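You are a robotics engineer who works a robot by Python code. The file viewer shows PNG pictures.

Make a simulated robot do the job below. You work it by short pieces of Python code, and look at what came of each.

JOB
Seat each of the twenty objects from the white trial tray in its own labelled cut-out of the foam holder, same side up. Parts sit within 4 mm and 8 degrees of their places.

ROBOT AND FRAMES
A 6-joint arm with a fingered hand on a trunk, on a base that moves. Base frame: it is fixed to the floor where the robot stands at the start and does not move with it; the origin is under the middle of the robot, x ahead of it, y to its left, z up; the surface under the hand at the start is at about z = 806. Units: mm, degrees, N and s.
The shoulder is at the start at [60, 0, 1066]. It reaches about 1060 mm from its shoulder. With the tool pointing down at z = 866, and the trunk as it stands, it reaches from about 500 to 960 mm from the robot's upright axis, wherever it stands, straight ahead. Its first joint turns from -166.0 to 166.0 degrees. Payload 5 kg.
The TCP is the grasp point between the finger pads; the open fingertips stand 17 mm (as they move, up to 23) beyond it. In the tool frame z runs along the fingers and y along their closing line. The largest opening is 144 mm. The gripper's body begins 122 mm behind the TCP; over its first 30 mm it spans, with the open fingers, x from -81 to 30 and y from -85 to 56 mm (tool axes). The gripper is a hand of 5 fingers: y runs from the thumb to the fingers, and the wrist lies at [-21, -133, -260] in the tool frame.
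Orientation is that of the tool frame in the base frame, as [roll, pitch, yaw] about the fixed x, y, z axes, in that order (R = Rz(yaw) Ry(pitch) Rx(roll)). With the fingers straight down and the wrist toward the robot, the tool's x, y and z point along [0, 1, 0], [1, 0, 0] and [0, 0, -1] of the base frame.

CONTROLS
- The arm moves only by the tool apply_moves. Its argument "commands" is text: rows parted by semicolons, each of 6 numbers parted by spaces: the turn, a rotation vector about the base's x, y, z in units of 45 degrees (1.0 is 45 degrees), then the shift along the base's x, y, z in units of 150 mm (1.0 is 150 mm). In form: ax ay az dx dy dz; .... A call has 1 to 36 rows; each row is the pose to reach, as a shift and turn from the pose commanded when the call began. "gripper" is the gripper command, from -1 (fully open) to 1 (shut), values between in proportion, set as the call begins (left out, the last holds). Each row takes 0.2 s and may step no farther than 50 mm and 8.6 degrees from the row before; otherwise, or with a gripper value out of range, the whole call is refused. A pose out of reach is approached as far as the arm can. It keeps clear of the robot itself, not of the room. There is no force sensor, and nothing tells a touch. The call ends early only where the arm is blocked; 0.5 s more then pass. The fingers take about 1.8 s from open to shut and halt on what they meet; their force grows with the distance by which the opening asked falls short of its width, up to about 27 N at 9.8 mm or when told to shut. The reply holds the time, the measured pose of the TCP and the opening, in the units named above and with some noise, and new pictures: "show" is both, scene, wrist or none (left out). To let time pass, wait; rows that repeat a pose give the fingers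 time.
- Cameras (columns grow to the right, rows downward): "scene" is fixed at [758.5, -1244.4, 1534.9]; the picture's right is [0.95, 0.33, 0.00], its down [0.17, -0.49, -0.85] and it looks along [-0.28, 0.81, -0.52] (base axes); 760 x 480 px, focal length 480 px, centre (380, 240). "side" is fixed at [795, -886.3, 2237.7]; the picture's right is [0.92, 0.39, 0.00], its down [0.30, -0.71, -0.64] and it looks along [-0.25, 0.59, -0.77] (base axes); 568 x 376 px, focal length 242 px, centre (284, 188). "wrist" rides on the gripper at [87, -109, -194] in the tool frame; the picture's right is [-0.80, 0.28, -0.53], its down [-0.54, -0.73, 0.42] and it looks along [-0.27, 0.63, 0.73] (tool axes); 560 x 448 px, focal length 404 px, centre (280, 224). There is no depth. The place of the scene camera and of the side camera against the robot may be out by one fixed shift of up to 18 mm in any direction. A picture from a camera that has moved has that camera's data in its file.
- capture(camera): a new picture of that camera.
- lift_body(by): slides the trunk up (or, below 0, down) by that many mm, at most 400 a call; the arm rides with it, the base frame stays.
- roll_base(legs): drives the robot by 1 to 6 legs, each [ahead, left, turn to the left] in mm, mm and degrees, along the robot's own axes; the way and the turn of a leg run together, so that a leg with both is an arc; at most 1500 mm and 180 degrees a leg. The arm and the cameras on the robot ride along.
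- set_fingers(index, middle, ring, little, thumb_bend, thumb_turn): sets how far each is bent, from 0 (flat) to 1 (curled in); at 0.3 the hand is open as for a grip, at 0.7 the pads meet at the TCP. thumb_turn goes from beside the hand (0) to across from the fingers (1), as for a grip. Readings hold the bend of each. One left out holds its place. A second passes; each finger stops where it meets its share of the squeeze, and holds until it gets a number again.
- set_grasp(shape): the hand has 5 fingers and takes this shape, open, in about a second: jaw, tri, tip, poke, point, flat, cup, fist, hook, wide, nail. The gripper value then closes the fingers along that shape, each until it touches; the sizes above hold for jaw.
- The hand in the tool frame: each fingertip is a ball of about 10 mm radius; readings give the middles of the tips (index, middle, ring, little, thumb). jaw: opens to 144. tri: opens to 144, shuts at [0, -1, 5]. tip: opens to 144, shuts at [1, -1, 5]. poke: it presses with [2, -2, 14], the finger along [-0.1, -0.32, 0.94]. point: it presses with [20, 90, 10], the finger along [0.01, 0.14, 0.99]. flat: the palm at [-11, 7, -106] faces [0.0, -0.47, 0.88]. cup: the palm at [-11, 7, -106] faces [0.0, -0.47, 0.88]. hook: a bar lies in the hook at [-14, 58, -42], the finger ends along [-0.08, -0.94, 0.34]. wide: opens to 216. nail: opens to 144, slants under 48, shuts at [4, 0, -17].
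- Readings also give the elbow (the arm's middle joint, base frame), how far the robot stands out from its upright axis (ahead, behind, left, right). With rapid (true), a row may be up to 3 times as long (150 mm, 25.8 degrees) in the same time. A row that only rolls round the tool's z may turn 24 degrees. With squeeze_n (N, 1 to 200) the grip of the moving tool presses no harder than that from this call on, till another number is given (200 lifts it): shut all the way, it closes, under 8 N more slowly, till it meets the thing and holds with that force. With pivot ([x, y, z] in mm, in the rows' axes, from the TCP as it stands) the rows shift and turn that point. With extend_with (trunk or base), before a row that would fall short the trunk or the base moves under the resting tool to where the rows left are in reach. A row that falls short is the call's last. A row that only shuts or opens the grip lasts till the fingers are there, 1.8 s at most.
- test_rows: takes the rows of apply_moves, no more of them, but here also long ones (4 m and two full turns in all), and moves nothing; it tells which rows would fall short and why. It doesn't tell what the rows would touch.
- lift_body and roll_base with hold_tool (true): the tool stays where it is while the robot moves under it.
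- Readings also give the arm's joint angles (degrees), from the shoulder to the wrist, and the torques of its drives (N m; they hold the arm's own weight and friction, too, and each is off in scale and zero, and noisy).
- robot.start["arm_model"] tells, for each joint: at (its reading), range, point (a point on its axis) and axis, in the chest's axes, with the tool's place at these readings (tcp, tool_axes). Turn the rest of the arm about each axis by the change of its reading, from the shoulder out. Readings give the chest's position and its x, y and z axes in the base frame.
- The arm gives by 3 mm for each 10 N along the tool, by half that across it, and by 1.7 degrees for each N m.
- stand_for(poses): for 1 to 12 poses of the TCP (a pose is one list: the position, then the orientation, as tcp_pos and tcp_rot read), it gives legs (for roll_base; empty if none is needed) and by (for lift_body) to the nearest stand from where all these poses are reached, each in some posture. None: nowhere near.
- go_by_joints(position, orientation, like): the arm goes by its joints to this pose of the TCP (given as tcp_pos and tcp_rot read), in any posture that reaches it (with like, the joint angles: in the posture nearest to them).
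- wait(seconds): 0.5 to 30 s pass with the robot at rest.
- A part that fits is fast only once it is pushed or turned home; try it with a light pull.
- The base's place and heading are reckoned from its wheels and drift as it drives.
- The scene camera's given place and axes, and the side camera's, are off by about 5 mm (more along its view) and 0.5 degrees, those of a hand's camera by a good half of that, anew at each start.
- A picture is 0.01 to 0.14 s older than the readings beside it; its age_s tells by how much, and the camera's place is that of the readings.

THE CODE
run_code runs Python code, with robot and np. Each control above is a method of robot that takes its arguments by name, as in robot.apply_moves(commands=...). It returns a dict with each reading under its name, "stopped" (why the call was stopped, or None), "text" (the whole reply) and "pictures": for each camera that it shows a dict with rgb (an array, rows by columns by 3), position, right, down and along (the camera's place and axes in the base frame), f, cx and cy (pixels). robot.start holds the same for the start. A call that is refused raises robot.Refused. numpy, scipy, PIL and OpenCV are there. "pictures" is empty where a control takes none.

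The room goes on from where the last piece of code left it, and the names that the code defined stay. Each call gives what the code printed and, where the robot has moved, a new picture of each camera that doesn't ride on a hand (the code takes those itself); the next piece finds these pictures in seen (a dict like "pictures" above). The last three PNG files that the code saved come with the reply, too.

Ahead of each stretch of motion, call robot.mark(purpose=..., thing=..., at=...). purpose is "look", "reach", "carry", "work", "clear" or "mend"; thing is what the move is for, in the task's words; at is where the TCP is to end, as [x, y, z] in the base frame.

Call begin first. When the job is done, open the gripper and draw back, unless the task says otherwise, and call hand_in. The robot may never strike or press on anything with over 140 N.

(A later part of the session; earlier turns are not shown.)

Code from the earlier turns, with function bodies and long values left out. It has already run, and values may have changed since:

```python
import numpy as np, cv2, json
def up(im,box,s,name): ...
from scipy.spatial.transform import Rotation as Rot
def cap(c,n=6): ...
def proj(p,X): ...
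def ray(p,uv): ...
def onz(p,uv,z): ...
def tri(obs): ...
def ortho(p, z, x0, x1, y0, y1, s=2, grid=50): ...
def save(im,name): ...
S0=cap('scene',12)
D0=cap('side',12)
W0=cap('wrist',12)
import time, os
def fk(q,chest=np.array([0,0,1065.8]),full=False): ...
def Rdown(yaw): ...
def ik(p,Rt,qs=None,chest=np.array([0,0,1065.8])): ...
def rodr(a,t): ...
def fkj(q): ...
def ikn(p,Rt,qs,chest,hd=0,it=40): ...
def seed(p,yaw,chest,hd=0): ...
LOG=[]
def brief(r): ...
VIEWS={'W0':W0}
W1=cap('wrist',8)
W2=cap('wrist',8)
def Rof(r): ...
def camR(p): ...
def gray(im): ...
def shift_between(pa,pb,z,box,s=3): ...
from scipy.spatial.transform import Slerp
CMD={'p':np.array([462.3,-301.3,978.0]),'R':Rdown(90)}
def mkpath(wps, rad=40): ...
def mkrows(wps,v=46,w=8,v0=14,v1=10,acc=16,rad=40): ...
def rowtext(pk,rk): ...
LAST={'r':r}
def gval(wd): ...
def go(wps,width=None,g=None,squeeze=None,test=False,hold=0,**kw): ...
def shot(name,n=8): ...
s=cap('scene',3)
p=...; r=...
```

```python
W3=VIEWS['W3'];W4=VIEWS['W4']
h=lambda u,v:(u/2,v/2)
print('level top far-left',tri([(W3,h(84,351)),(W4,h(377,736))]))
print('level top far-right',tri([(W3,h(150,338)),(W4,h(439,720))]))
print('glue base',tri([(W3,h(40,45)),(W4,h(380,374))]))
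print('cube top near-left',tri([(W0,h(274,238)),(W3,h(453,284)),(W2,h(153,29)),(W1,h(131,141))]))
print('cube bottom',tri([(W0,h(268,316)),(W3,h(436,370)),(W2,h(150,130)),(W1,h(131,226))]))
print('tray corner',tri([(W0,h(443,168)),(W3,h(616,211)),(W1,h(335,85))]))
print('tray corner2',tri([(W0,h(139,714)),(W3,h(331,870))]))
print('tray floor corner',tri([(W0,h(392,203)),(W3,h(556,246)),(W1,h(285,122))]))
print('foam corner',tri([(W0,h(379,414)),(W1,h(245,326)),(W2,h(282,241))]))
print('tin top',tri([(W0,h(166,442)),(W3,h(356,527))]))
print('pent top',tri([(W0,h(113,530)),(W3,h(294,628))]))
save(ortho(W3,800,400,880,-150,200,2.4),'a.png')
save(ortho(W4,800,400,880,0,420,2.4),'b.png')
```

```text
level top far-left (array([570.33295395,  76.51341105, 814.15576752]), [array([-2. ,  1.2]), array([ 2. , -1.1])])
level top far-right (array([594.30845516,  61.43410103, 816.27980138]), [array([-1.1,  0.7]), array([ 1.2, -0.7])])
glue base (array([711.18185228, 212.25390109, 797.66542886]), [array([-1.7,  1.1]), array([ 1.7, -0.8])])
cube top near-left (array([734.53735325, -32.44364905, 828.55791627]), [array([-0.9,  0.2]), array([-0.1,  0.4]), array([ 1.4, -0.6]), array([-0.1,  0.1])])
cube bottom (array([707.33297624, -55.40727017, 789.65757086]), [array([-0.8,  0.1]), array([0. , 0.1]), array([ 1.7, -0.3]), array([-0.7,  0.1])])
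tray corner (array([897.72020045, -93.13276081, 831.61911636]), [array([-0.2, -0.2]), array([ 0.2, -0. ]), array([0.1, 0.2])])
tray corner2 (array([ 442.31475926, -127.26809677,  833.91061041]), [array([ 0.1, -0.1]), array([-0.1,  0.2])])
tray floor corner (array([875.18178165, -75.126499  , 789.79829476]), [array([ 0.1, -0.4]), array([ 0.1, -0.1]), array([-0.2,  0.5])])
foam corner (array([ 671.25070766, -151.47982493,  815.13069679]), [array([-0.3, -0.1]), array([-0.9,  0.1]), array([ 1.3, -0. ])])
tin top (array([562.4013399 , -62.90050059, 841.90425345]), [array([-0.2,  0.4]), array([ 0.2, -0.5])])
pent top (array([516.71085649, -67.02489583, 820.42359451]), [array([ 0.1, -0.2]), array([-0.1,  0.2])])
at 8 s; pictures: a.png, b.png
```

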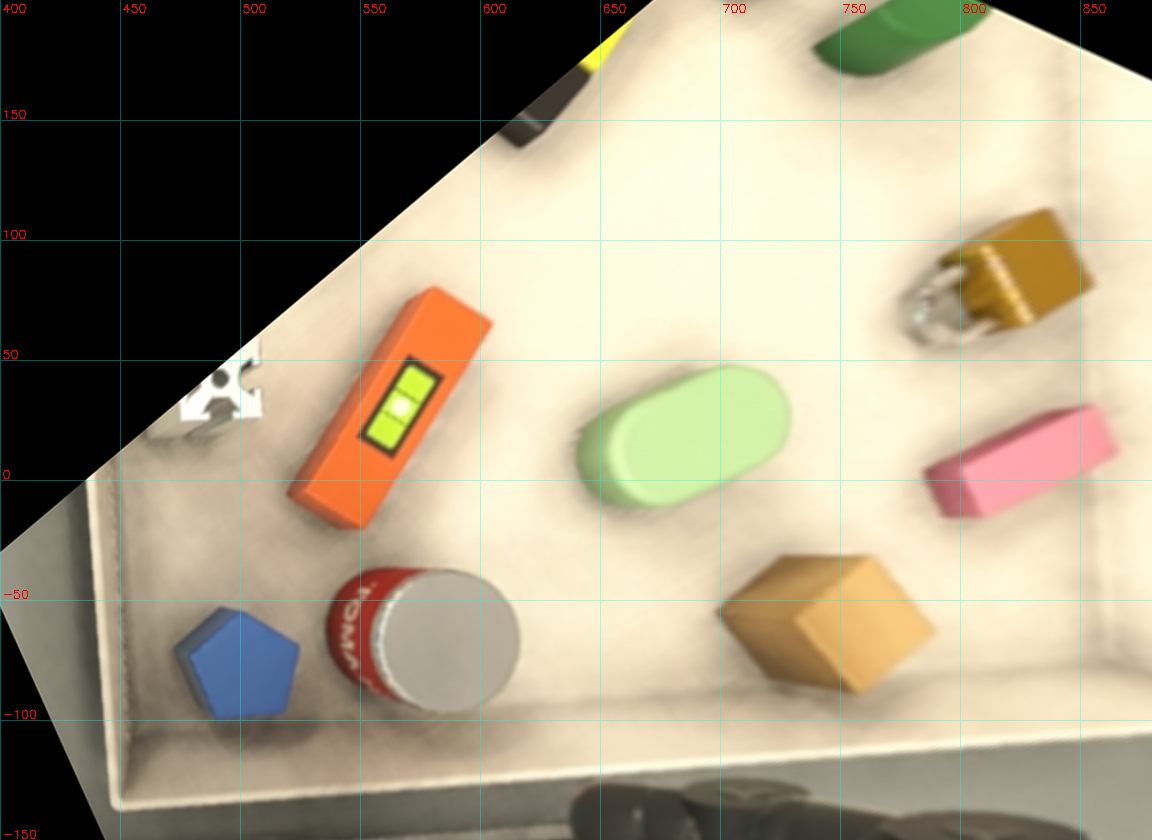

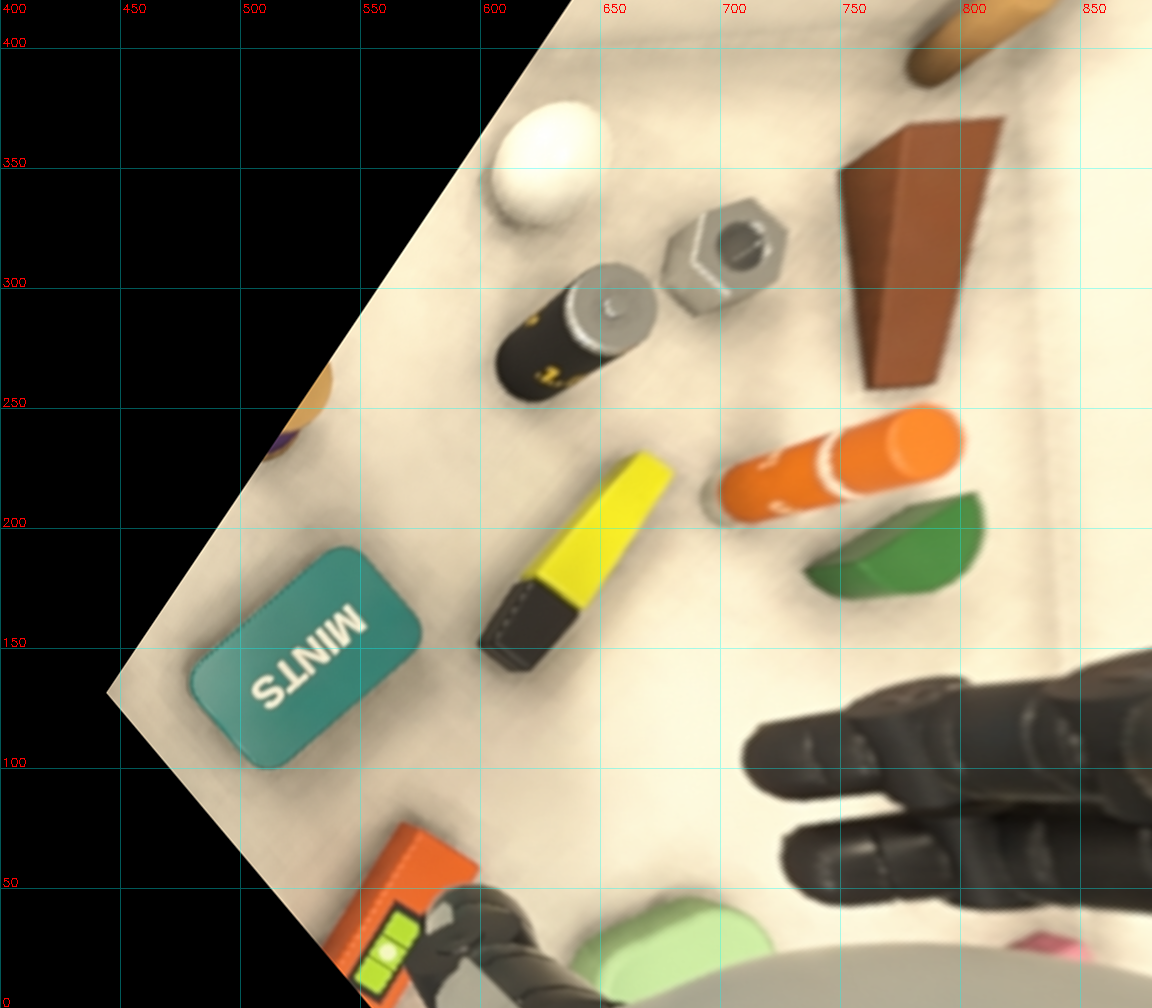

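```python
lib=r'''
import numpy as np, cv2
from scipy.ndimage import map_coordinates, gaussian_filter
# ---------- parameters: PAR[name]=value ; PRI[name]=(mean,sigma)
def rv(v): return cv2.Rodrigues(np.radians(np.array(v,float)))[0]
def circ(d,n=40):
    a=np.arange(n)*2*np.pi/n; r=d/2*(1+ (1-np.cos(np.pi/n))*2/3); return np.c_[r*np.cos(a),r*np.sin(a)]
def rect(l,w): return np.array([[l/2,w/2],[-l/2,w/2],[-l/2,-w/2],[l/2,-w/2]])
def rrect(l,w,r,n=8):
    r=float(np.clip(r,0.05,min(l,w)/2-0.01)); o=[]
    for k,(sx,sy) in enumerate([(1,1),(-1,1),(-1,-1),(1,-1)]):
        a=np.linspace(0,np.pi/2,n)+k*np.pi/2; o.append(np.c_[sx*(l/2-r)+r*np.cos(a),sy*(w/2-r)+r*np.sin(a)])
    return np.vstack(o)
def ngon(n,R,ph=0):
    a=np.radians(ph)+np.arange(n)*2*np.pi/n; return np.c_[R*np.cos(a),R*np.sin(a)]
def sympoly(xs,ws):
    # xs from +end to -end, full widths ws
    return np.array([[x,w/2] for x,w in zip(xs,ws)]+[[x,-w/2] for x,w in zip(xs[::-1],ws[::-1])])
def halfr(w,l,n=21):
    a=np.linspace(-np.pi/2,np.pi/2,n); return np.c_[l*np.cos(a)-l/2,w/2*np.sin(a)]
def outline(kind,g):
    if kind in('circ','ball'): return circ(g('d'))
    if kind=='rect': return rect(g('l'),g('w'))
    if kind=='sq': return rect(g('l'),g('l'))
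    if kind=='rrect': return rrect(g('l'),g('w'),g('r'))
    if kind=='hex': return ngon(6,g('R'),30)
    if kind=='tri': return ngon(3,g('R'),0)
    if kind=='pent': return ngon(5,g('R'),0)
    if kind=='half': return halfr(g('w'),g('l'))
    if kind in('trap','wedge'): return sympoly([g('l')/2,-g('l')/2],[g('w2'),g('w')])
    if kind=='hl': return sympoly([g('l')/2,g('xm'),-g('l')/2],[g('w2'),g('wm'),g('w')])
    if kind=='pad': return sympoly([g('l')/2,g('x1'),g('x2'),-g('l')/2],[g('w2'),g('w1'),g('w'),g('w')])
def z3(V,z): return np.c_[V,np.broadcast_to(z,len(V))]
def place(V,x,y,z,a,tx=0,ty=0):
    c,s=np.cos(np.radians(a)),np.sin(np.radians(a)); R=np.array([[c,-s,0],[s,c,0],[0,0,1]])
    if tx or ty: R=rv([tx,ty,0])@R
    return V@R.T+[x,y,z]
def local_rings(name,P):
    it=ITEMS[name]; g=lambda k:P[name+'.'+k]; kind=it['kind']
    if 'fn' in it: return it['fn'](g)
    V=outline(kind,g)
    if kind=='ball':
        r=g('d')/2; al=np.vstack([z3(circ(2*r*np.cos(t),28),r+r*np.sin(t)) for t in np.linspace(-1.5,1.5,21)])
        return {'sil':al}
    h=g('h')
    if kind=='wedge': top=z3(V,np.array([g('h2'),h,h,g('h2')])); return {'sil':np.vstack([top,z3(V,0)]),'top':top}
    if name+'.b' in P:
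        b=g('b'); al=[]
        for t in np.linspace(0,np.pi/2,5):
            o=b*(1-np.sin(t)); dz=b*(1-np.cos(t))
            if kind=='rrect': Vi=rrect(g('l')-2*o,g('w')-2*o,g('r')-o)
            elif kind=='circ': Vi=circ(g('d')-2*o)
            else: Vi=V*(1-o/np.abs(V).max(0))
            al+= [z3(Vi,dz),z3(Vi,h-dz)]
        return {'sil':np.vstack(al)}
    top=z3(V,h); o={'sil':np.vstack([top,z3(V,0)])}
    if it.get('top',True): o['top']=top
    return o
def rings(name,P,pose=None):
    it=ITEMS[name]; g=lambda k:P[name+'.'+k]
    if it['hole']:
        V=outline(it['kind'],g); a=P['phi']+P.get(name+'.a',0)
        return {'top':place(z3(V,0),g('x'),g('y'),P['zh'],a),'floor':place(z3(V,0),g('x'),g('y'),P['zh']-g('dep'),a)}
    if pose is None: ps=(g('x'),g('y'),P['zt'],P.get(name+'.a',0))
    else: ps=[P[pose+'.'+k] for k in('x','y','z','a','tx','ty')]
    return {k:place(v,*ps) for k,v in local_rings(name,P).items()}
def camof(vn,P):
    p=VIEWS[vn]; c=p.get('cam','w'); R=np.array([p['right'],p['down'],p['along']]).T; pos=p['position']
    pos=pos+R@[P[c+'.t0'],P[c+'.t1'],P[c+'.t2']]; R=R@rv([P[c+'.r0'],P[c+'.r1'],P[c+'.r2']])
    if vn+':t0' in P:
        pos=pos+[P[vn+':t0'],P[vn+':t1'],P[vn+':t2']]; R=rv([P[vn+':r0'],P[vn+':r1'],P[vn+':r2']])@R
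    st=p.get('stand')
    if st:
        Rz=rv([0,0,P[st+'.a']]); o=np.array([500.,-200,0]); pos=Rz@(pos-o)+o+[P[st+'.x'],P[st+'.y'],0]; R=Rz@R
    return dict(position=pos,R=R,right=R[:,0],down=R[:,1],along=R[:,2],f=p['f']*(1+P[c+'.f']/100),cx=p['cx'],cy=p['cy'],k=P[c+'.k']/100,rgb=p['rgb'])
def proj(c,X):
    X=np.asarray(X,float); d=X-c['position']; z=np.maximum(d@c['along'],1.)
    x=(d@c['right'])/z; y=(d@c['down'])/z; s=1+c.get('k',0)*np.minimum(x*x+y*y,1.2)
    return np.stack([c['cx']+c['f']*x*s,c['cy']+c['f']*y*s],-1)
def ray(c,uv):
    uv=np.asarray(uv,float); x=(uv[...,0:1]-c['cx'])/c['f']; y=(uv[...,1:2]-c['cy'])/c['f']; a,b=x,y
    for i in range(6): s=1+c.get('k',0)*(a*a+b*b); a,b=x/s,y/s
    return c['along']+a*c['right']+b*c['down']
def hull(uv):
    i=cv2.convexHull(uv.astype(np.float32),returnPoints=False).ravel(); H=uv[i]
    e=np.roll(H,-1,0)-H; k=np.hypot(*e.T)>1e-6; H=H[k]
    if np.sum(H[:,0]*np.roll(H[:,1],-1)-H[:,1]*np.roll(H[:,0],-1))<0: H=H[::-1]
    return H
def sdist(H,q):
    e=np.roll(H,-1,0)-H; L=np.hypot(*e.T); n=np.c_[e[:,1],-e[:,0]]/L[:,None]
    return (q@n.T-np.sum(n*H,1)).max(1)
def samples(H,step=2.5,gap=2.0):
    e=np.roll(H,-1,0)-H; L=np.hypot(*e.T); t=e/L[:,None]; s=np.r_[0,np.cumsum(L)]
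    turn=np.degrees(np.arccos(np.clip(np.sum(t*np.roll(t,1,0),1),-1,1))); cs=s[:-1][turn>28]
    u=np.arange(step/2,s[-1],step)
    if len(cs): dd=np.abs(u[:,None]-cs[None]); u=u[np.minimum(dd,s[-1]-dd).min(1)>gap]
    i=np.searchsorted(s,u,side='right')-1
    return H[i]+t[i]*(u-s[i])[:,None],np.c_[t[i,1],-t[i,0]]
def handmask(vn):
    p=VIEWS[vn]
    if 'mask' in p: return p['mask']
    m=np.zeros(p['rgb'].shape[:2],np.uint8)
    if p.get('cam','w')=='w':
        pal=np.array([(745,255),(785,208),(860,200),(930,215),(1120,305),(1120,500),(1120,896),(1085,896),(965,720),(700,885),(640,896),(570,870),(535,810),(570,720),(588,620),(635,535),(715,465),(770,440),(745,330)])/2
        cv2.fillPoly(m,[pal.astype(np.int32)],1)
        ft=np.array(p['r']['fingertips']); cc=dict(position=CT,right=CR[:,0],down=CR[:,1],along=CR[:,2],f=p['f'],cx=p['cx'],cy=p['cy'])
        def blob(pts):
            o=[]
            for X,rr in pts:
                X=np.array(X,float); uv=proj(cc,X); rp=rr*p['f']/((X-CT)@CR[:,2]); o.append(uv+circ(2*rp+4,16))
            cv2.fillPoly(m,[hull(np.vstack(o)).round().astype(np.int32)],1)
        for i in range(4):
            t=ft[i]
            if t[2]>-40:
                pip=np.array([t[0],50+0.33*t[1],-48.]); blob([(t,11),(pip,15)]); blob([(pip,15),((t[0],40,-100),15)])
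        t=ft[4]; blob([(t,11.5),((t[0],-38+0.62*t[1]+8,-35),15)]); blob([((t[0],-38+0.62*t[1]+8,-35),15),((0,-68,-85),17)])
    for poly in p.get('hide',[]): cv2.fillPoly(m,[np.array(poly).astype(np.int32)],1)
    p['mask']=m; return m
def smooth(vn):
    p=VIEWS[vn]
    if 'sm' not in p: p['sm']=gaussian_filter(p['rgb'].astype(np.float32),(0.5,0.5,0))
    return p['sm']
def findedge(im,q,n,R,thr):
    s=np.arange(-R-1,R+1.01,0.25); t=np.c_[-n[:,1],n[:,0]]; pr=0
    for o in(-1,0,1):
        xy=q[:,None]+n[:,None]*s[None,:,None]+o*t[:,None]-0.5
        pr=pr+cv2.remap(im,xy[...,0].astype(np.float32),xy[...,1].astype(np.float32),cv2.INTER_CUBIC)/3
    gv=(pr[:,4:]-pr[:,:-4]); g=np.linalg.norm(gv,axis=2); ss=s[2:-2]
    pk=np.zeros_like(g,bool); pk[:,1:-1]=(g[:,1:-1]>=g[:,:-2])&(g[:,1:-1]>g[:,2:])
    sc=np.where(pk,g*np.exp(-0.5*(ss/(0.8*R))**2),0); k=sc.argmax(1); i=np.arange(len(q)); kk=np.clip(k,1,len(ss)-2)
    a,b,c=g[i,kk-1],g[i,kk],g[i,kk+1]; d=np.clip(0.5*(a-c)/np.minimum(a-2*b+c,-1e-6),-1,1)
    return ss[kk]+0.25*d,b,(sc[i,k]>0)&(b>thr)
def present(vn):
    # list of (item,pose) seen in this view
    p=VIEWS[vn]; o=[(n,None) for n in ITEMS if ITEMS[n]['hole'] and n[2:] not in p.get('gone',()) or (ITEMS[n]['hole'] and n[2:]==p.get('held'))]
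    o+=[(n,None) for n in ITEMS if not ITEMS[n]['hole'] and n not in p.get('gone',())]
    return o+list(p.get('posed',[]))
def measure(vn,P,R=3,only=None):
    c=camof(vn,P); im=smooth(vn); m=handmask(vn); Hh,Ww=m.shape; out=[]; pol={}; dep={}
    for n,ps in present(vn):
        rg=rings(n,P,ps); k0='top' if ITEMS[n]['hole'] else 'sil'; X=rg[k0].mean(0); d=(X-c['position'])@c['along']; uv=proj(c,X)
        if d<60 or not(-60<uv[0]<Ww+60 and -60<uv[1]<Hh+60): continue
        pol[(n,ps)]={k:hull(proj(c,v)) for k,v in rg.items()}; dep[(n,ps)]=np.linalg.norm((X-c['position'])[:2])
    for (n,ps),Hs in pol.items():
        if only is not None and n not in only: continue
        if ITEMS[n].get('nofit') or n in VIEWS[vn].get('skip',()): continue
        if VIEWS[vn].get('cam','w')!='w' and not ITEMS[n]['hole'] and n not in VIEWS[vn].get('use',()): continue
        for k,H in Hs.items():
            if k.startswith('_'): continue
            q,nn=samples(H,2.5 if VIEWS[vn].get('cam','w')=='w' else 1.5)
            if len(q)==0: continue
            ok=(q[:,0]>R+3)&(q[:,0]<Ww-R-3)&(q[:,1]>R+3)&(q[:,1]<Hh-R-3)
            ok&=m[np.clip(q[:,1].astype(int),0,Hh-1),np.clip(q[:,0].astype(int),0,Ww-1)]==0
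            if ITEMS[n]['hole']:
                if k=='floor': ok&=sdist(Hs['top'],q)<-2.0
                else: sd=sdist(Hs['floor'],q); ok&=(sd<0.0)|(sd>3.0)
            elif k!='sil' and 'sil' in Hs: ok&=sdist(Hs['sil'],q)<-2.5
            elif k=='sil' and 'top' in Hs: sd=sdist(Hs['top'],q); ok&=(sd<0.3)|(sd>1.5)
            if '_occ' in Hs: ok&=sdist(Hs['_occ'],q)>2
            for (n2,p2),H2 in pol.items():
                if (n2,p2)!=(n,ps) and not ITEMS[n2]['hole'] and (ITEMS[n]['hole'] or dep[(n2,p2)]<dep[(n,ps)] or n2==VIEWS[vn].get('held')) and n!=VIEWS[vn].get('held'): ok&=sdist(H2['sil'],q)>3
            q,nn=q[ok],nn[ok]
            if len(q)==0: continue
            d,g,ok=findedge(im,q,nn,R,5)
            if ok.sum()>=3: out.append(dict(v=vn,n=n,ps=ps,k=k,q=(q+nn*d[:,None])[ok],w=np.clip(g[ok]/30,0.25,1)*(1 if k!='top' or ITEMS[n]['hole'] else 0.7)))
    return out
def deps(b,P):
    vn,n=b['v'],b['n']; p=VIEWS[vn]; c=p.get('cam','w')
    cp=[k for k in P if k.startswith(c+'.') or k.startswith(vn+':') or (p.get('stand') and k.startswith(p['stand']+'.'))]
    ip=[k for k in P if k.startswith(n+'.') and not(b['ps'] and k[len(n)+1:] in('x','y','a'))]
    ip+=['zh','phi'] if ITEMS[n]['hole'] else ([k for k in P if k.startswith(b['ps']+'.')] if b['ps'] else ['zt'])
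    return cp,ip
def solve(views,free,Rs=(3,2,1.5),only=None,sig=0.5,verbose=True,inner=2,extra=None):
    P=PAR; names=[k for k in P if free(k)]; ix={k:i for i,k in enumerate(names)}; N=len(names)
    for R in Rs:
        B=sum([measure(v,P,R,only) for v in views],[])
        for it in range(inner):
            A=np.zeros((N,N)); g=np.zeros(N); cams={}; rgs={}
            def getc(v,k=None):
                if (v,k) not in cams: cams[(v,k)]=camof(v,P if k is None else {**P,k:P[k]+0.01})
                return cams[(v,k)]
            def getr(n,ps,k=None):
                if (n,ps,k) not in rgs: rgs[(n,ps,k)]=rings(n,P if k is None else {**P,k:P[k]+0.01},ps)
                return rgs[(n,ps,k)]
            for b in B:
                cp,ip=deps(b,P); cp=[k for k in cp if k in ix]; ip=[k for k in ip if k in ix]
                X=getr(b['n'],b['ps'])[b['k']]; uv=proj(getc(b['v']),X)
                hi=cv2.convexHull(uv.astype(np.float32),returnPoints=False).ravel(); H=uv[hi]
                hi=hi[np.hypot(*(np.roll(H,-1,0)-H).T)>1e-3]; H=uv[hi]
                if np.sum(H[:,0]*np.roll(H[:,1],-1)-H[:,1]*np.roll(H[:,0],-1))<0: hi=hi[::-1]; H=uv[hi]
                e=np.roll(H,-1,0)-H; L=np.hypot(*e.T); nr=np.c_[e[:,1],-e[:,0]]/L[:,None]; D=b['q']@nr.T-np.sum(nr*H,1); j=D.argmax(1); r0=D[np.arange(len(j)),j]; b['res']=r0
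                if not cp and not ip: continue
                tt=np.clip(np.sum((b['q']-H[j])*e[j],1)/L[j]**2,0,1)[:,None]; j2=(j+1)%len(H)
                def col(H2): dH=(H2-H)/0.01; return -np.sum(((1-tt)*dH[j]+tt*dH[j2])*nr[j],1)
                J=np.array([col(proj(getc(b['v'],k),X[hi])) for k in cp]+[col(proj(getc(b['v']),getr(b['n'],b['ps'],k)[b['k']][hi])) for k in ip]).T
                w=b['w']/sig**2/(1+(r0/(0.3*R))**2)*VIEWS[b['v']].get('wt',1); I=[ix[k] for k in cp+ip]
                A[np.ix_(I,I)]+=J.T@(J*w[:,None]); g[I]+=J.T@(w*r0)
            for k in names:
                m,s=PRI[k]; A[ix[k],ix[k]]+=1/s**2; g[ix[k]]+=(P[k]-m)/s**2
            for f in ([] if extra is None else extra):
                r0=f(P); J=np.array([(f({**P,k:P[k]+0.01})-r0)/0.01 for k in names]).T; A+=J.T@J; g+=J.T@r0
            d=np.linalg.solve(A,-g)
            for k in names: P[k]+=d[ix[k]]
    SD.update(dict(zip(names,np.sqrt(np.diag(np.linalg.inv(A))))))
    if verbose:
        print(' '.join('%s:%d/%.2f'%(v,sum(len(b['q']) for b in B if b['v']==v),np.median(np.abs(np.concatenate([b['res'] for b in B if b['v']==v]+[[0]])))) for v in views))
    return B
def par(k,v,s): PAR[k]=float(v); PRI[k]=(float(v),s)
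def addview(vn,st=0.3,sr=0.05):
    for i in range(3): par(vn+':t%d'%i,0,st); par(vn+':r%d'%i,0,sr)
def overlay(vn,box=None,s=2,B=None,only=None,mask=False,lines=True,gam=1.0):
    c=camof(vn,PAR); im=c['rgb']
    if box is None: box=(0,0,im.shape[1],im.shape[0])
    x0,y0,x1,y1=[int(x) for x in box]; x0=max(x0,0); y0=max(y0,0); im=im.copy()
    if gam!=1: im=(255*(im/255.)**gam).astype(np.uint8)
    if mask: mm=handmask(vn)>0; im[mm]=(im[mm]*0.7+np.array([60,0,60])).astype(np.uint8)
    a=cv2.resize(im[y0:y1,x0:x1],None,fx=s,fy=s,interpolation=cv2.INTER_CUBIC)
    T=lambda uv:(((uv-[x0,y0])*s-0.5)*16).round().astype(np.int32)
    if lines:
      for n,ps in present(vn):
        if only is not None and n not in only: continue
        for k,v in rings(n,PAR,ps).items():
            if ((v-c['position'])@c['along']).min()<60 or k.startswith('_'): continue
            cv2.polylines(a,[T(hull(proj(c,v)))],True,(0,255,255) if k in('sil',) or (k=='top' and ITEMS[n]['hole']) else (255,0,255),1,cv2.LINE_AA,4)
    for b in B or []:
        if b['v']==vn:
            for q in T(b['q']): cv2.circle(a,tuple(int(x) for x in q),18,(255,0,0),-1,cv2.LINE_AA,4)
    return a
def show(pre):
    print(pre,' '.join('%s=%.2f(%.2f)'%(k[len(pre):],v,SD.get(k,0)) for k,v in PAR.items() if k.startswith(pre)))
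'''
open('lib.py','w').write(lib); exec(lib)
PAR={};PRI={};SD={};ITEMS={}
CT=np.array([86.1,-108.7,-194.0]); CR=np.mean([Rof(p['r']).T@camR(p) for p in VIEWS.values()],0); U,_,Vt=np.linalg.svd(CR); CR=U@Vt
for c,st,sr in[('w',3,0.35),('s',15,0.6),('d',15,0.6)]:
    for i in range(3): par(c+'.t%d'%i,0,st); par(c+'.r%d'%i,0,sr)
    par(c+'.f',0,1.0); par(c+'.k',0,5)
par('zh',815,10); par('zt',790,10); par('phi',3.8,2)
par('st0.x',0,3);par('st0.y',0,3);par('st0.a',0,0.2); W0['stand']='st0'
for v in VIEWS: addview(v)
S0['cam']='s'; D0['cam']='d'; VIEWS['S0']=S0; VIEWS['D0']=D0
def item(n,kind,hole=False,**kw):
    ITEMS[n]=dict(kind=kind,hole=hole)
    for k,v in kw.items():
        if k in('top','fn','nofit'): ITEMS[n][k]=v
        else: par(n+'.'+k,v,10 if k in('x','y','a') else 4)
def hole(n,kind,x,y,dep,**kw): item('h_'+n,kind,True,x=x,y=y,dep=dep,**kw)
hole('eraser','rect',421,-201,7,l=64,w=27)
hole('padlock','pad',426,-269,8,l=65,w=42,x2=3,x1=22,w1=30,w2=12)
hole('soap','rrect',433,-345,10,l=80,w=46,r=21)
hole('golf','circ',544,-202,20,d=45)
hole('nut','hex',550,-283,10,R=21.5)
hole('cube','sq',556,-364,16,l=42)
hole('glue','circ',636,-187,25,d=28)
hole('tin','circ',642,-267,20,d=56)
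hole('profile','sq',647,-351,25,l=33)
item('cube','sq',x=736,y=-60,a=-40,l=39,h=39)
item('tin','circ',x=562,y=-63,d=53,h=52)
item('pent','pent',x=495,y=-75,a=20,R=24,h=28)
item('level','rect',x=560,y=27,a=57,l=98,w=28,h=25)
item('soap','rrect',x=684,y=20,a=22,l=77,w=43,r=20,h=26,b=5)
item('eraser','rect',x=824,y=7,a=21,l=61,w=23,h=17)
item('glue','circ',x=711,y=213,d=25,h=85,top=False)
item('bat','circ',x=625,y=272,d=33,h=58)
item('mints','rrect',x=525,y=146,a=42,l=92,w=58,r=12,h=22,top=False)
item('nut','hex',x=700,y=311,a=10,R=20,h=22)
item('wedge','wedge',x=775,y=305,a=-87,l=95,w=38,w2=30,h=35,h2=6)
item('half','half',x=770,y=187,a=-58,w=55,l=27,h=28)
item('cork','circ',x=797,y=398,d=20,h=45,top=False)
item('golf','ball',x=621,y=343,d=42.7)
save(overlay('W3',mask=True),'a.png');save(overlay('W4',mask=True),'b.png');save(overlay('W2',mask=True),'c.png')
```

```text
at 8 s; pictures: a.png, b.png, c.png
```

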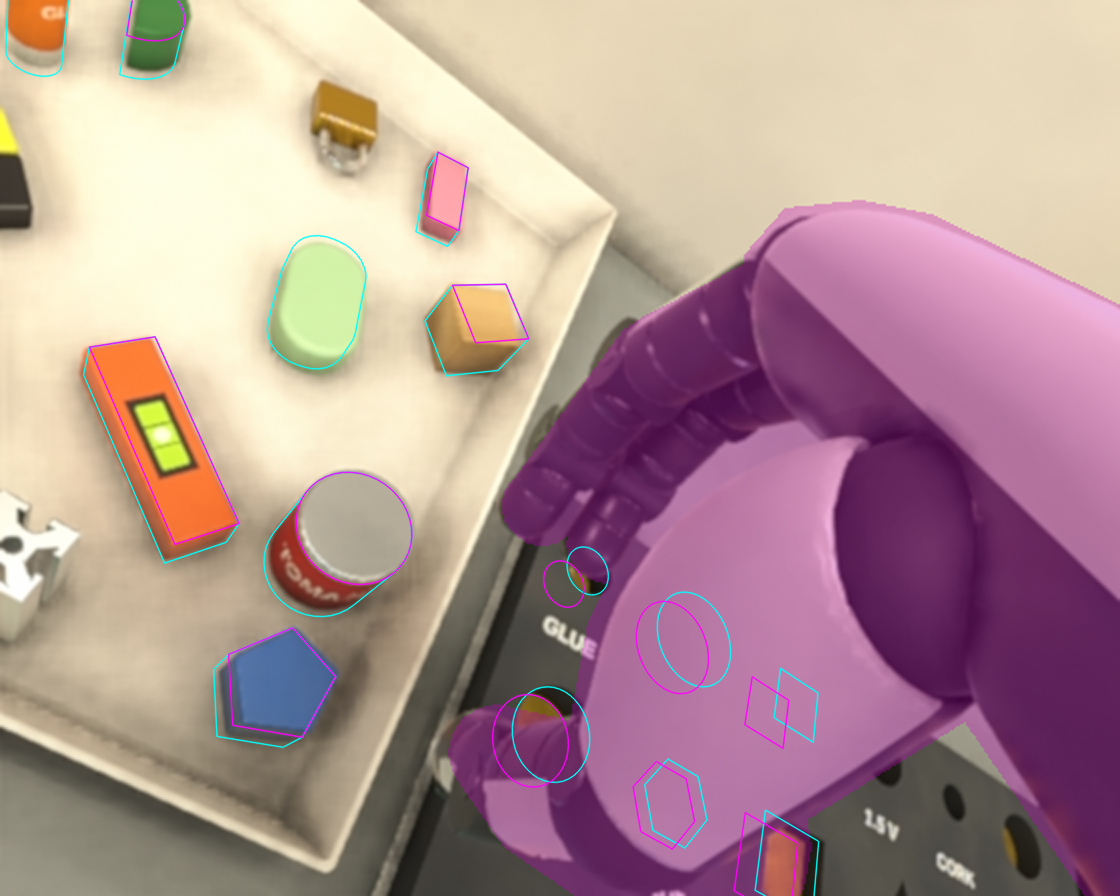

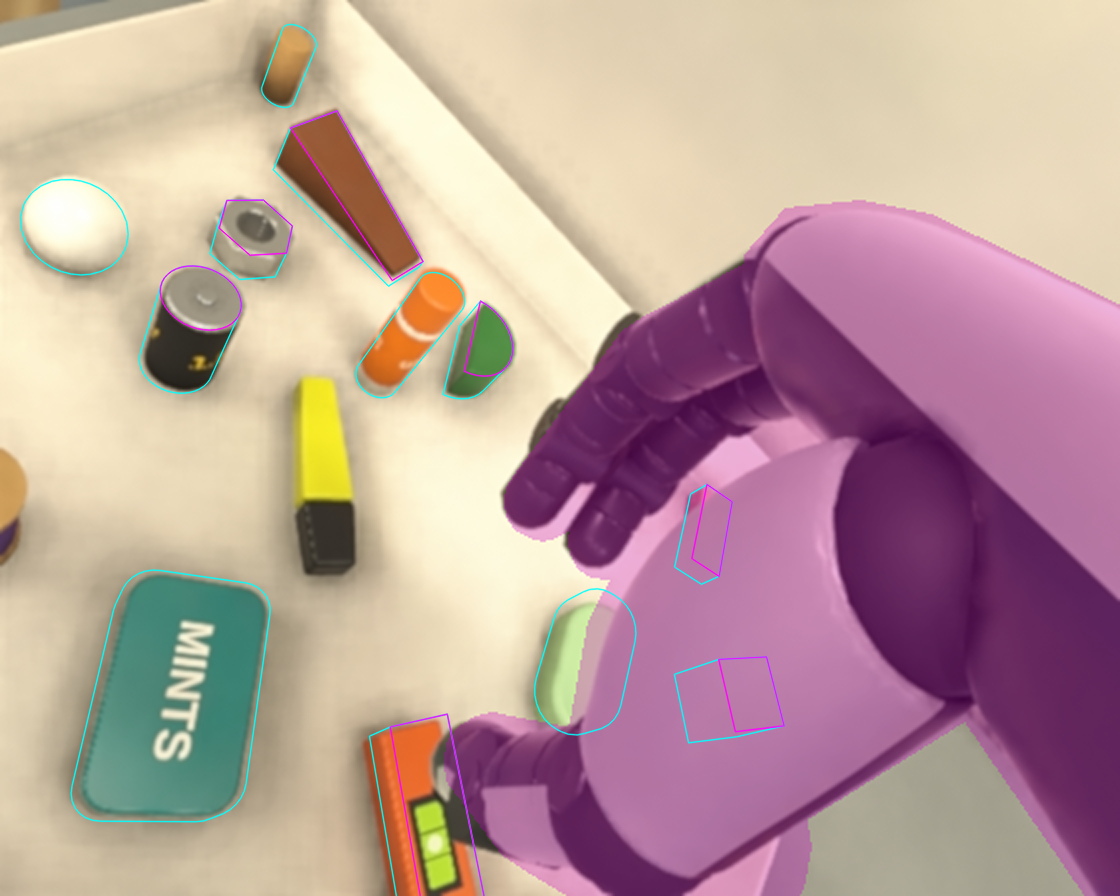

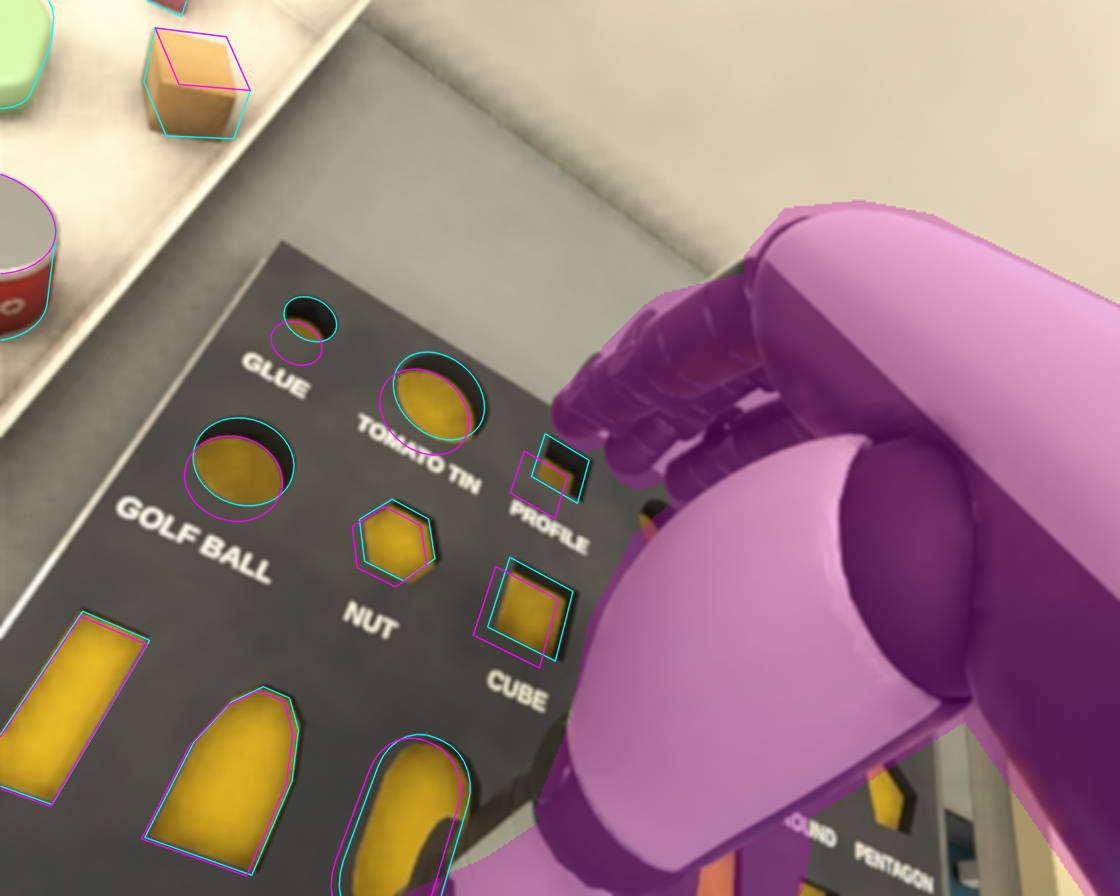

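```python
lib=lib.replace("pip=np.array([t[0],50+0.33*t[1],-48.]); blob([(t,11),(pip,15)]); blob([(pip,15),((t[0],40,-100),15)])",
 "pip=np.array([t[0],52+0.33*t[1],-48.]); dip=np.array([t[0],30+0.72*t[1],-14.]); blob([(t,12),(dip,13)]); blob([(dip,13),(pip,17)]); blob([(pip,17),((t[0],40,-100),15)])")
lib=lib.replace("t=ft[4]; blob([(t,11.5),((t[0],-38+0.62*t[1]+8,-35),15)]); blob([((t[0],-38+0.62*t[1]+8,-35),15),((0,-68,-85),17)])",
 "t=ft[4]; ip=(t[0]+2,-22+0.85*t[1],-22); blob([(t,12),(ip,16)]); blob([(ip,16),((0,-66,-85),17)])")
open('lib.py','w').write(lib); exec(lib)
for p in VIEWS.values(): p.pop('mask',None)
for v in['W0','W1','W2']: VIEWS[v]['hide']=[np.array([(575,715),(540,750),(500,795),(440,812),(395,896),(600,896)])/2]
PAR['cube.a']=-50; PAR['nut.a']=-8; PAR['zt']=793
for k in['cube.h','tin.h','pent.h','level.h','glue.h','bat.h','eraser.h','soap.h','half.h','wedge.h','nut.h']: PAR[k]-=3
PAR['mints.l']=88;PAR['mints.w']=55
WV=['W0','W1','W2','W3','W4']
t0=time.time()
B=solve(WV,lambda k:k.split('.')[0] in ITEMS and k.split('.')[1] in('x','y','a'),Rs=(5,4),inner=1)
isw=lambda k:not(k.startswith('s.') or k.startswith('d.'))
B=solve(WV,isw,Rs=(4,4,3,2.5,2,1.5,1.5),inner=1)
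print(time.time()-t0)
for k in['w.','z','phi','st0.']+[v+':' for v in WV]+[n+'.' for n in ITEMS]: show(k)
save(overlay('W3',B=B),'a.png');save(overlay('W4',B=B),'b.png');save(overlay('W2',B=B),'c.png')
```

```text
W0:639/0.58 W1:590/0.72 W2:660/0.74 W3:648/0.55 W4:728/0.61
W0:647/0.13 W1:607/0.12 W2:646/0.12 W3:658/0.16 W4:728/0.14
6.194493055343628
w. t0=-0.26(1.94) r0=0.12(0.10) t1=1.15(1.82) r1=0.21(0.08) t2=-0.65(2.30) r2=-0.29(0.08) f=0.45(0.26) k=-0.10(0.14)
z h=816.07(2.90) t=790.11(2.89)
phi =4.57(0.18)
st0. x=0.08(0.49) y=0.29(0.52) a=0.04(0.06)
W0: t0=0.00(0.30) r0=0.02(0.04) t1=0.00(0.30) r1=0.07(0.04) t2=-0.42(0.24) r2=0.00(0.05)
W1: t0=0.24(0.25) r0=0.05(0.03) t1=0.36(0.25) r1=0.03(0.03) t2=-0.33(0.24) r2=0.05(0.03)
W2: t0=-0.07(0.25) r0=-0.03(0.03) t1=-0.57(0.24) r1=-0.11(0.03) t2=0.49(0.24) r2=-0.05(0.03)
W3: t0=-0.45(0.23) r0=-0.07(0.03) t1=0.18(0.24) r1=0.07(0.03) t2=0.03(0.24) r2=-0.01(0.03)
W4: t0=0.24(0.28) r0=0.04(0.04) t1=0.07(0.29) r1=-0.06(0.04) t2=0.23(0.28) r2=0.00(0.04)
h_eraser. x=422.68(1.59) y=-203.07(2.42) dep=6.57(3.84) l=65.39(1.12) w=26.82(3.92)
h_padlock. x=427.57(1.56) y=-272.11(1.54) dep=3.27(1.48) l=64.47(0.49) w=41.23(0.56) x2=3.60(0.70) x1=23.13(1.07) w1=29.92(0.97) w2=14.66(1.59)
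h_soap. x=435.32(1.77) y=-353.52(1.59) dep=9.61(0.49) l=78.58(1.58) w=48.81(0.20) r=24.06(0.69)
h_golf. x=545.34(1.62) y=-204.96(1.61) dep=21.47(0.25) d=45.11(0.13)
h_nut. x=552.09(1.68) y=-288.58(1.66) dep=8.40(0.31) R=22.45(0.09)
h_cube. x=558.67(1.75) y=-370.67(1.73) dep=13.61(0.29) l=42.79(0.17)
h_glue. x=636.91(1.73) y=-189.92(1.71) dep=21.55(0.32) d=27.94(0.18)
h_tin. x=643.34(1.79) y=-272.47(1.75) dep=18.71(0.23) d=56.43(0.17)
h_profile. x=650.44(1.87) y=-357.04(1.82) dep=21.43(0.42) l=31.97(0.24)
cube. x=732.32(1.79) y=-60.23(1.79) a=-50.59(0.29) l=39.02(0.13) h=37.35(0.19)
tin. x=565.73(1.58) y=-65.33(1.58) d=53.43(0.13) h=48.01(0.28)
pent. x=496.33(1.51) y=-78.59(1.52) a=23.23(0.39) R=23.22(0.09) h=29.41(0.51)
level. x=559.38(1.56) y=25.83(1.55) a=58.14(0.13) l=98.28(0.24) w=28.86(0.11) h=21.75(0.25)
soap. x=680.17(1.73) y=15.26(1.70) a=22.99(0.31) l=78.33(0.69) w=44.81(0.26) r=22.29(0.57) h=24.73(0.79) b=5.62(0.83)
eraser. x=825.72(1.95) y=5.73(1.91) a=25.34(0.30) l=62.04(0.47) w=23.50(0.21) h=14.95(0.31)
glue. x=712.87(1.78) y=213.28(1.77) d=25.24(0.18) h=86.76(0.41)
bat. x=628.96(1.68) y=270.64(1.69) d=33.21(0.17) h=54.61(0.37)
mints. x=528.70(1.60) y=144.04(1.52) a=41.04(0.17) l=90.85(0.89) w=54.52(0.59) r=10.62(0.51) h=14.28(2.54)
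nut. x=700.76(1.81) y=309.96(1.82) a=-12.53(1.31) R=19.88(0.18) h=22.82(0.44)
wedge. x=781.35(1.94) y=307.99(2.66) a=-85.57(0.38) l=94.04(3.75) w=38.89(0.45) w2=28.00(0.69) h=31.17(0.42) h2=2.93(1.24)
half. x=774.26(1.89) y=185.50(1.85) a=-59.25(0.38) w=54.42(0.65) l=26.75(0.19) h=27.16(0.41)
cork. x=797.46(2.03) y=398.53(2.07) d=19.91(0.33) h=42.09(0.60)
golf. x=624.20(1.70) y=342.87(1.74) d=42.25(0.19)
at 8 s; pictures: a.png, b.png, c.png
```

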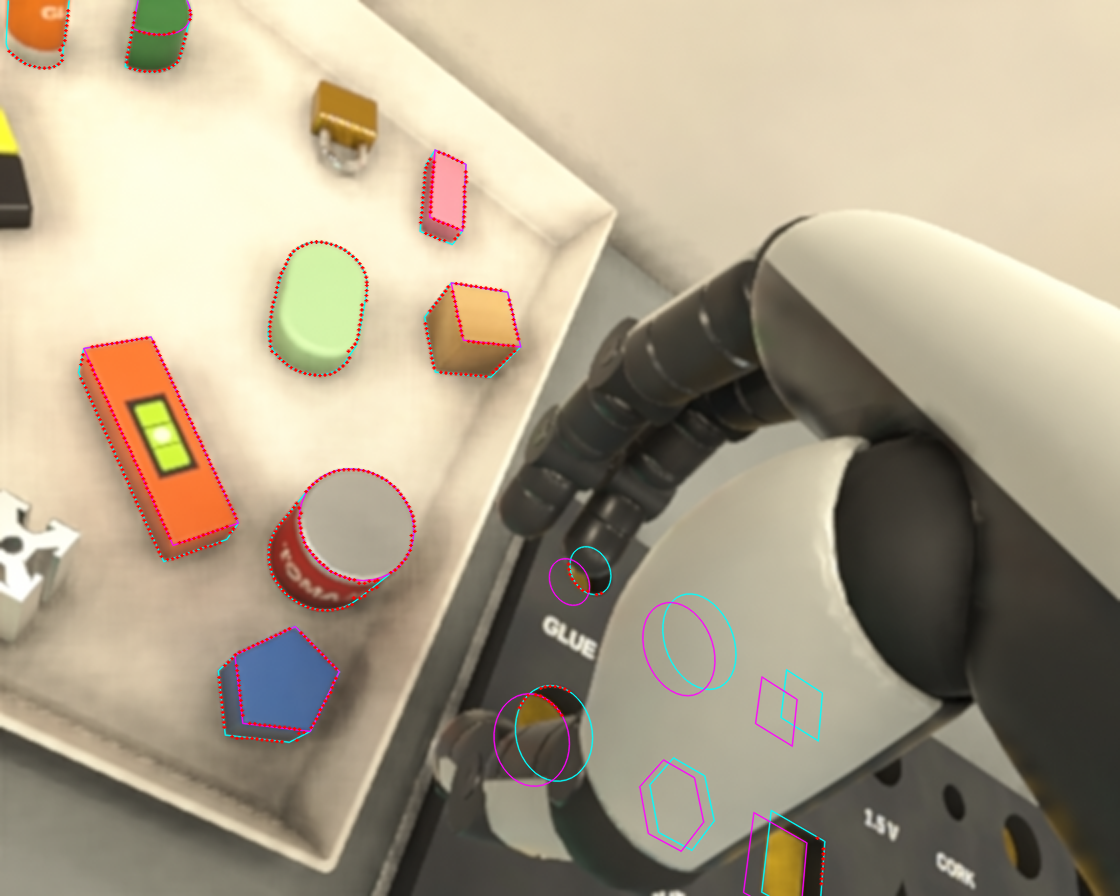

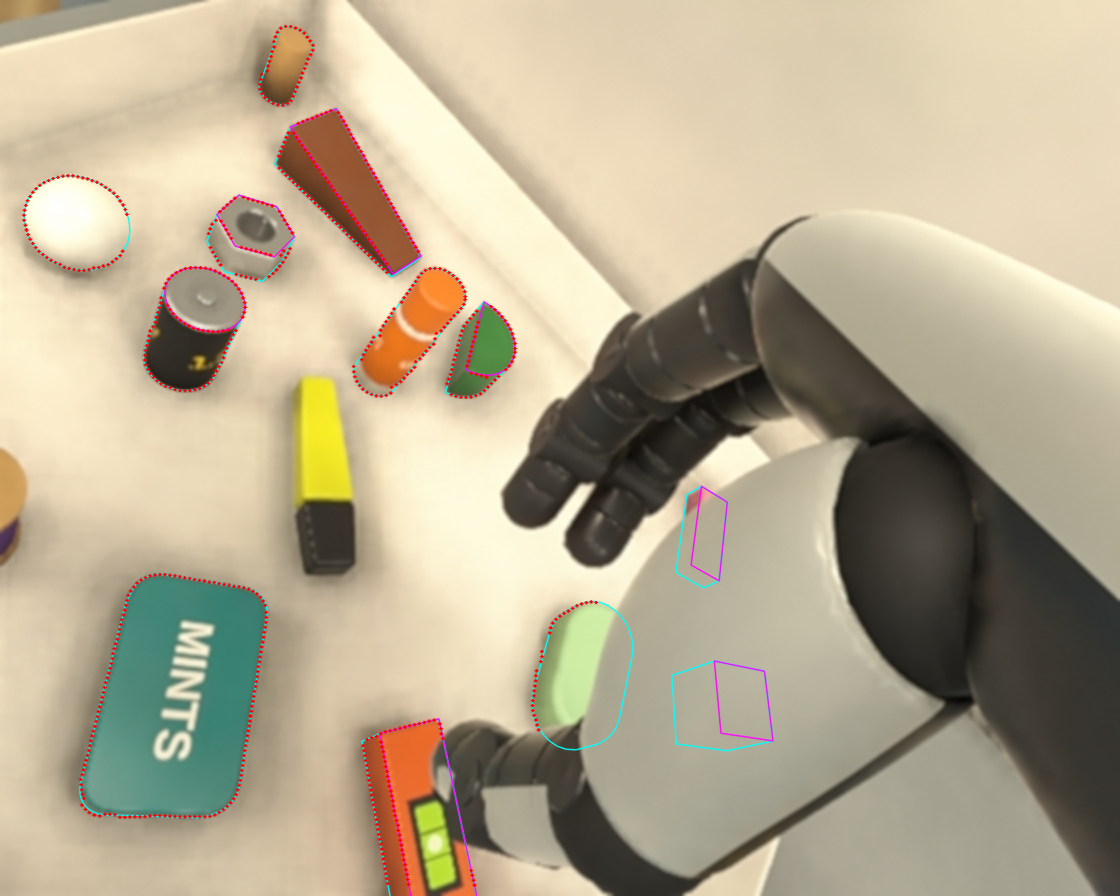

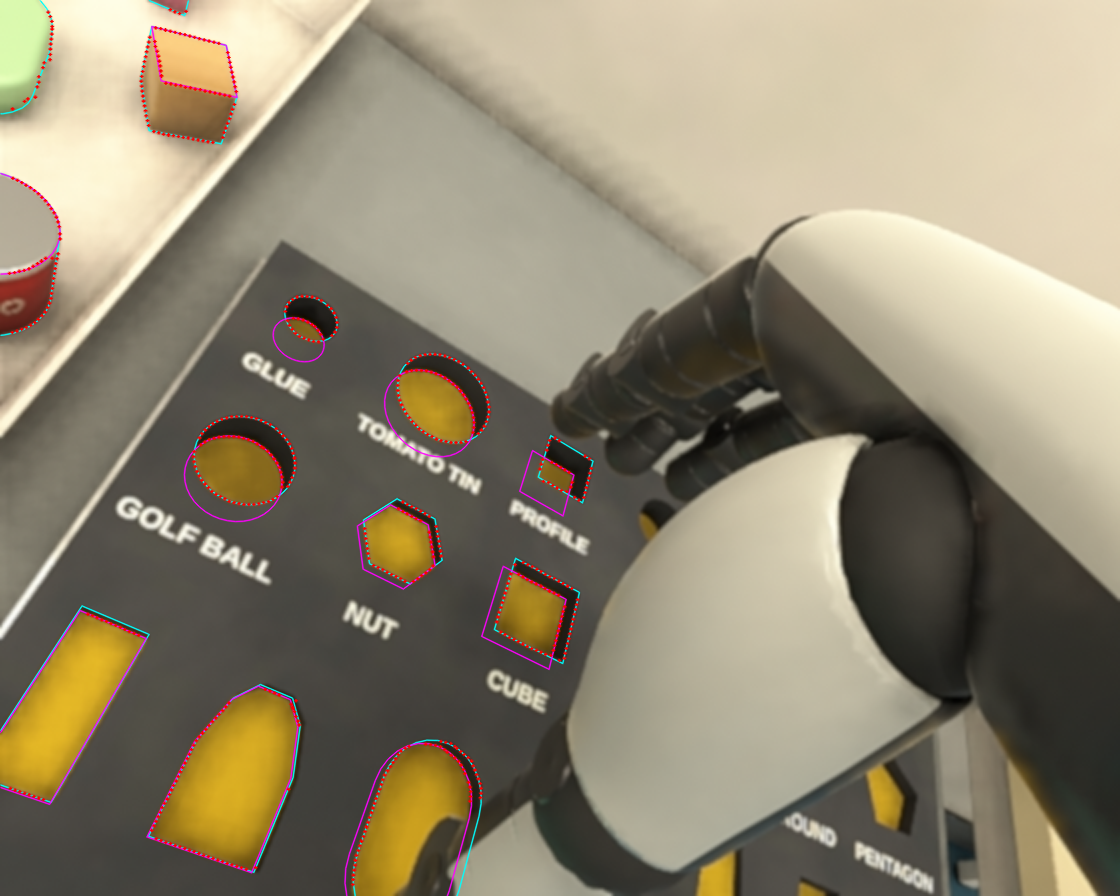

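```python
GONE=set()
def shot(name,n=8,**kw):
    p=cap('wrist',n); p['r']=LAST['r']; p['cmd']=dict(CMD); p['gone']=set(GONE); p.update(kw); VIEWS[name]=p; addview(name)
    if STAND[0]: p['stand']=STAND[0]
    if name not in WV: WV.append(name)
    return p
STAND=[None]
def toolpose(vn,refined=True):
    # TCP pose from the camera's given (and refined) place
    p=VIEWS[vn]; R=camR(p); pos=p['position']
    if refined:
        P=PAR; pos=pos+[P[vn+':t%d'%i] for i in range(3)]; R=rv([P[vn+':r%d'%i] for i in range(3)])@R
    Rt=R@CR.T; return pos-Rt@CT,Rt
def eul(R): return np.round(Rot.from_matrix(R).as_euler('xyz',degrees=True),2)
r=go([((712,213,915),Rdown(115))],width=52)
p=shot('W5')
B=solve(['W5'],lambda k:k.startswith('W5:'),Rs=(4,3,2),inner=1)
B=solve(WV,isw,Rs=(2.5,2,1.5),inner=1)
for k in['w.','z','W5:','glue.']: show(k)
for v in['W3','W4','W5']:
    a,b=toolpose(v,False); c,d=toolpose(v); print(v,np.round(a-VIEWS[v]['cmd']['p'],2),eul(b),np.round(c-VIEWS[v]['cmd']['p'],2),eul(d))
print(r['fingertips'])
save(overlay('W5',B=B),'a.png')
```

```text
t 9.9 pos [709.6, 211.3, 914.0] rot [-179.5, 0.3, 115.2] w 50.5 q [-23.8, 25.7, 0.0, 83.8, -8.9, 39.4, -12.5] stop None
W5:575/0.30
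W0:628/0.13 W1:599/0.12 W2:627/0.11 W3:657/0.15 W4:728/0.15 W5:575/0.17
w. t0=0.36(1.91) r0=-0.06(0.07) t1=-0.17(1.75) r1=0.17(0.06) t2=0.67(2.26) r2=-0.31(0.07) f=0.13(0.18) k=-0.18(0.12)
z h=816.34(2.83) t=789.71(2.80)
W5: t0=-0.12(0.27) r0=-0.01(0.04) t1=-0.02(0.27) r1=0.03(0.04) t2=0.17(0.25) r2=-0.05(0.04)
glue. x=713.54(1.59) y=213.44(1.59) d=25.49(0.11) h=86.62(0.31)
W3 [ 0.03 -0.45  0.34] [-1.7984e+02  1.6000e-01  9.4060e+01] [-0.64 -0.48  0.29] [-179.78    0.21   94.06]
W4 [-2.46 -0.63 -0.28] [-179.96    0.2   109.95] [-1.86 -0.29 -0.2 ] [179.99   0.19 109.99]
W5 [-2.84 -1.15 -2.01] [-179.38    0.3   115.25] [-3.1  -1.32 -1.92] [-179.34    0.3   115.2 ]
[[11.8, 35.5, 6.0], [-12.9, 35.9, 6.7], [-35.6, -9.1, -78.1], [-51.9, -11.0, -87.8], [0.4, -36.5, 4.7]]
at 10 s; pictures: scene, side, a.png
```

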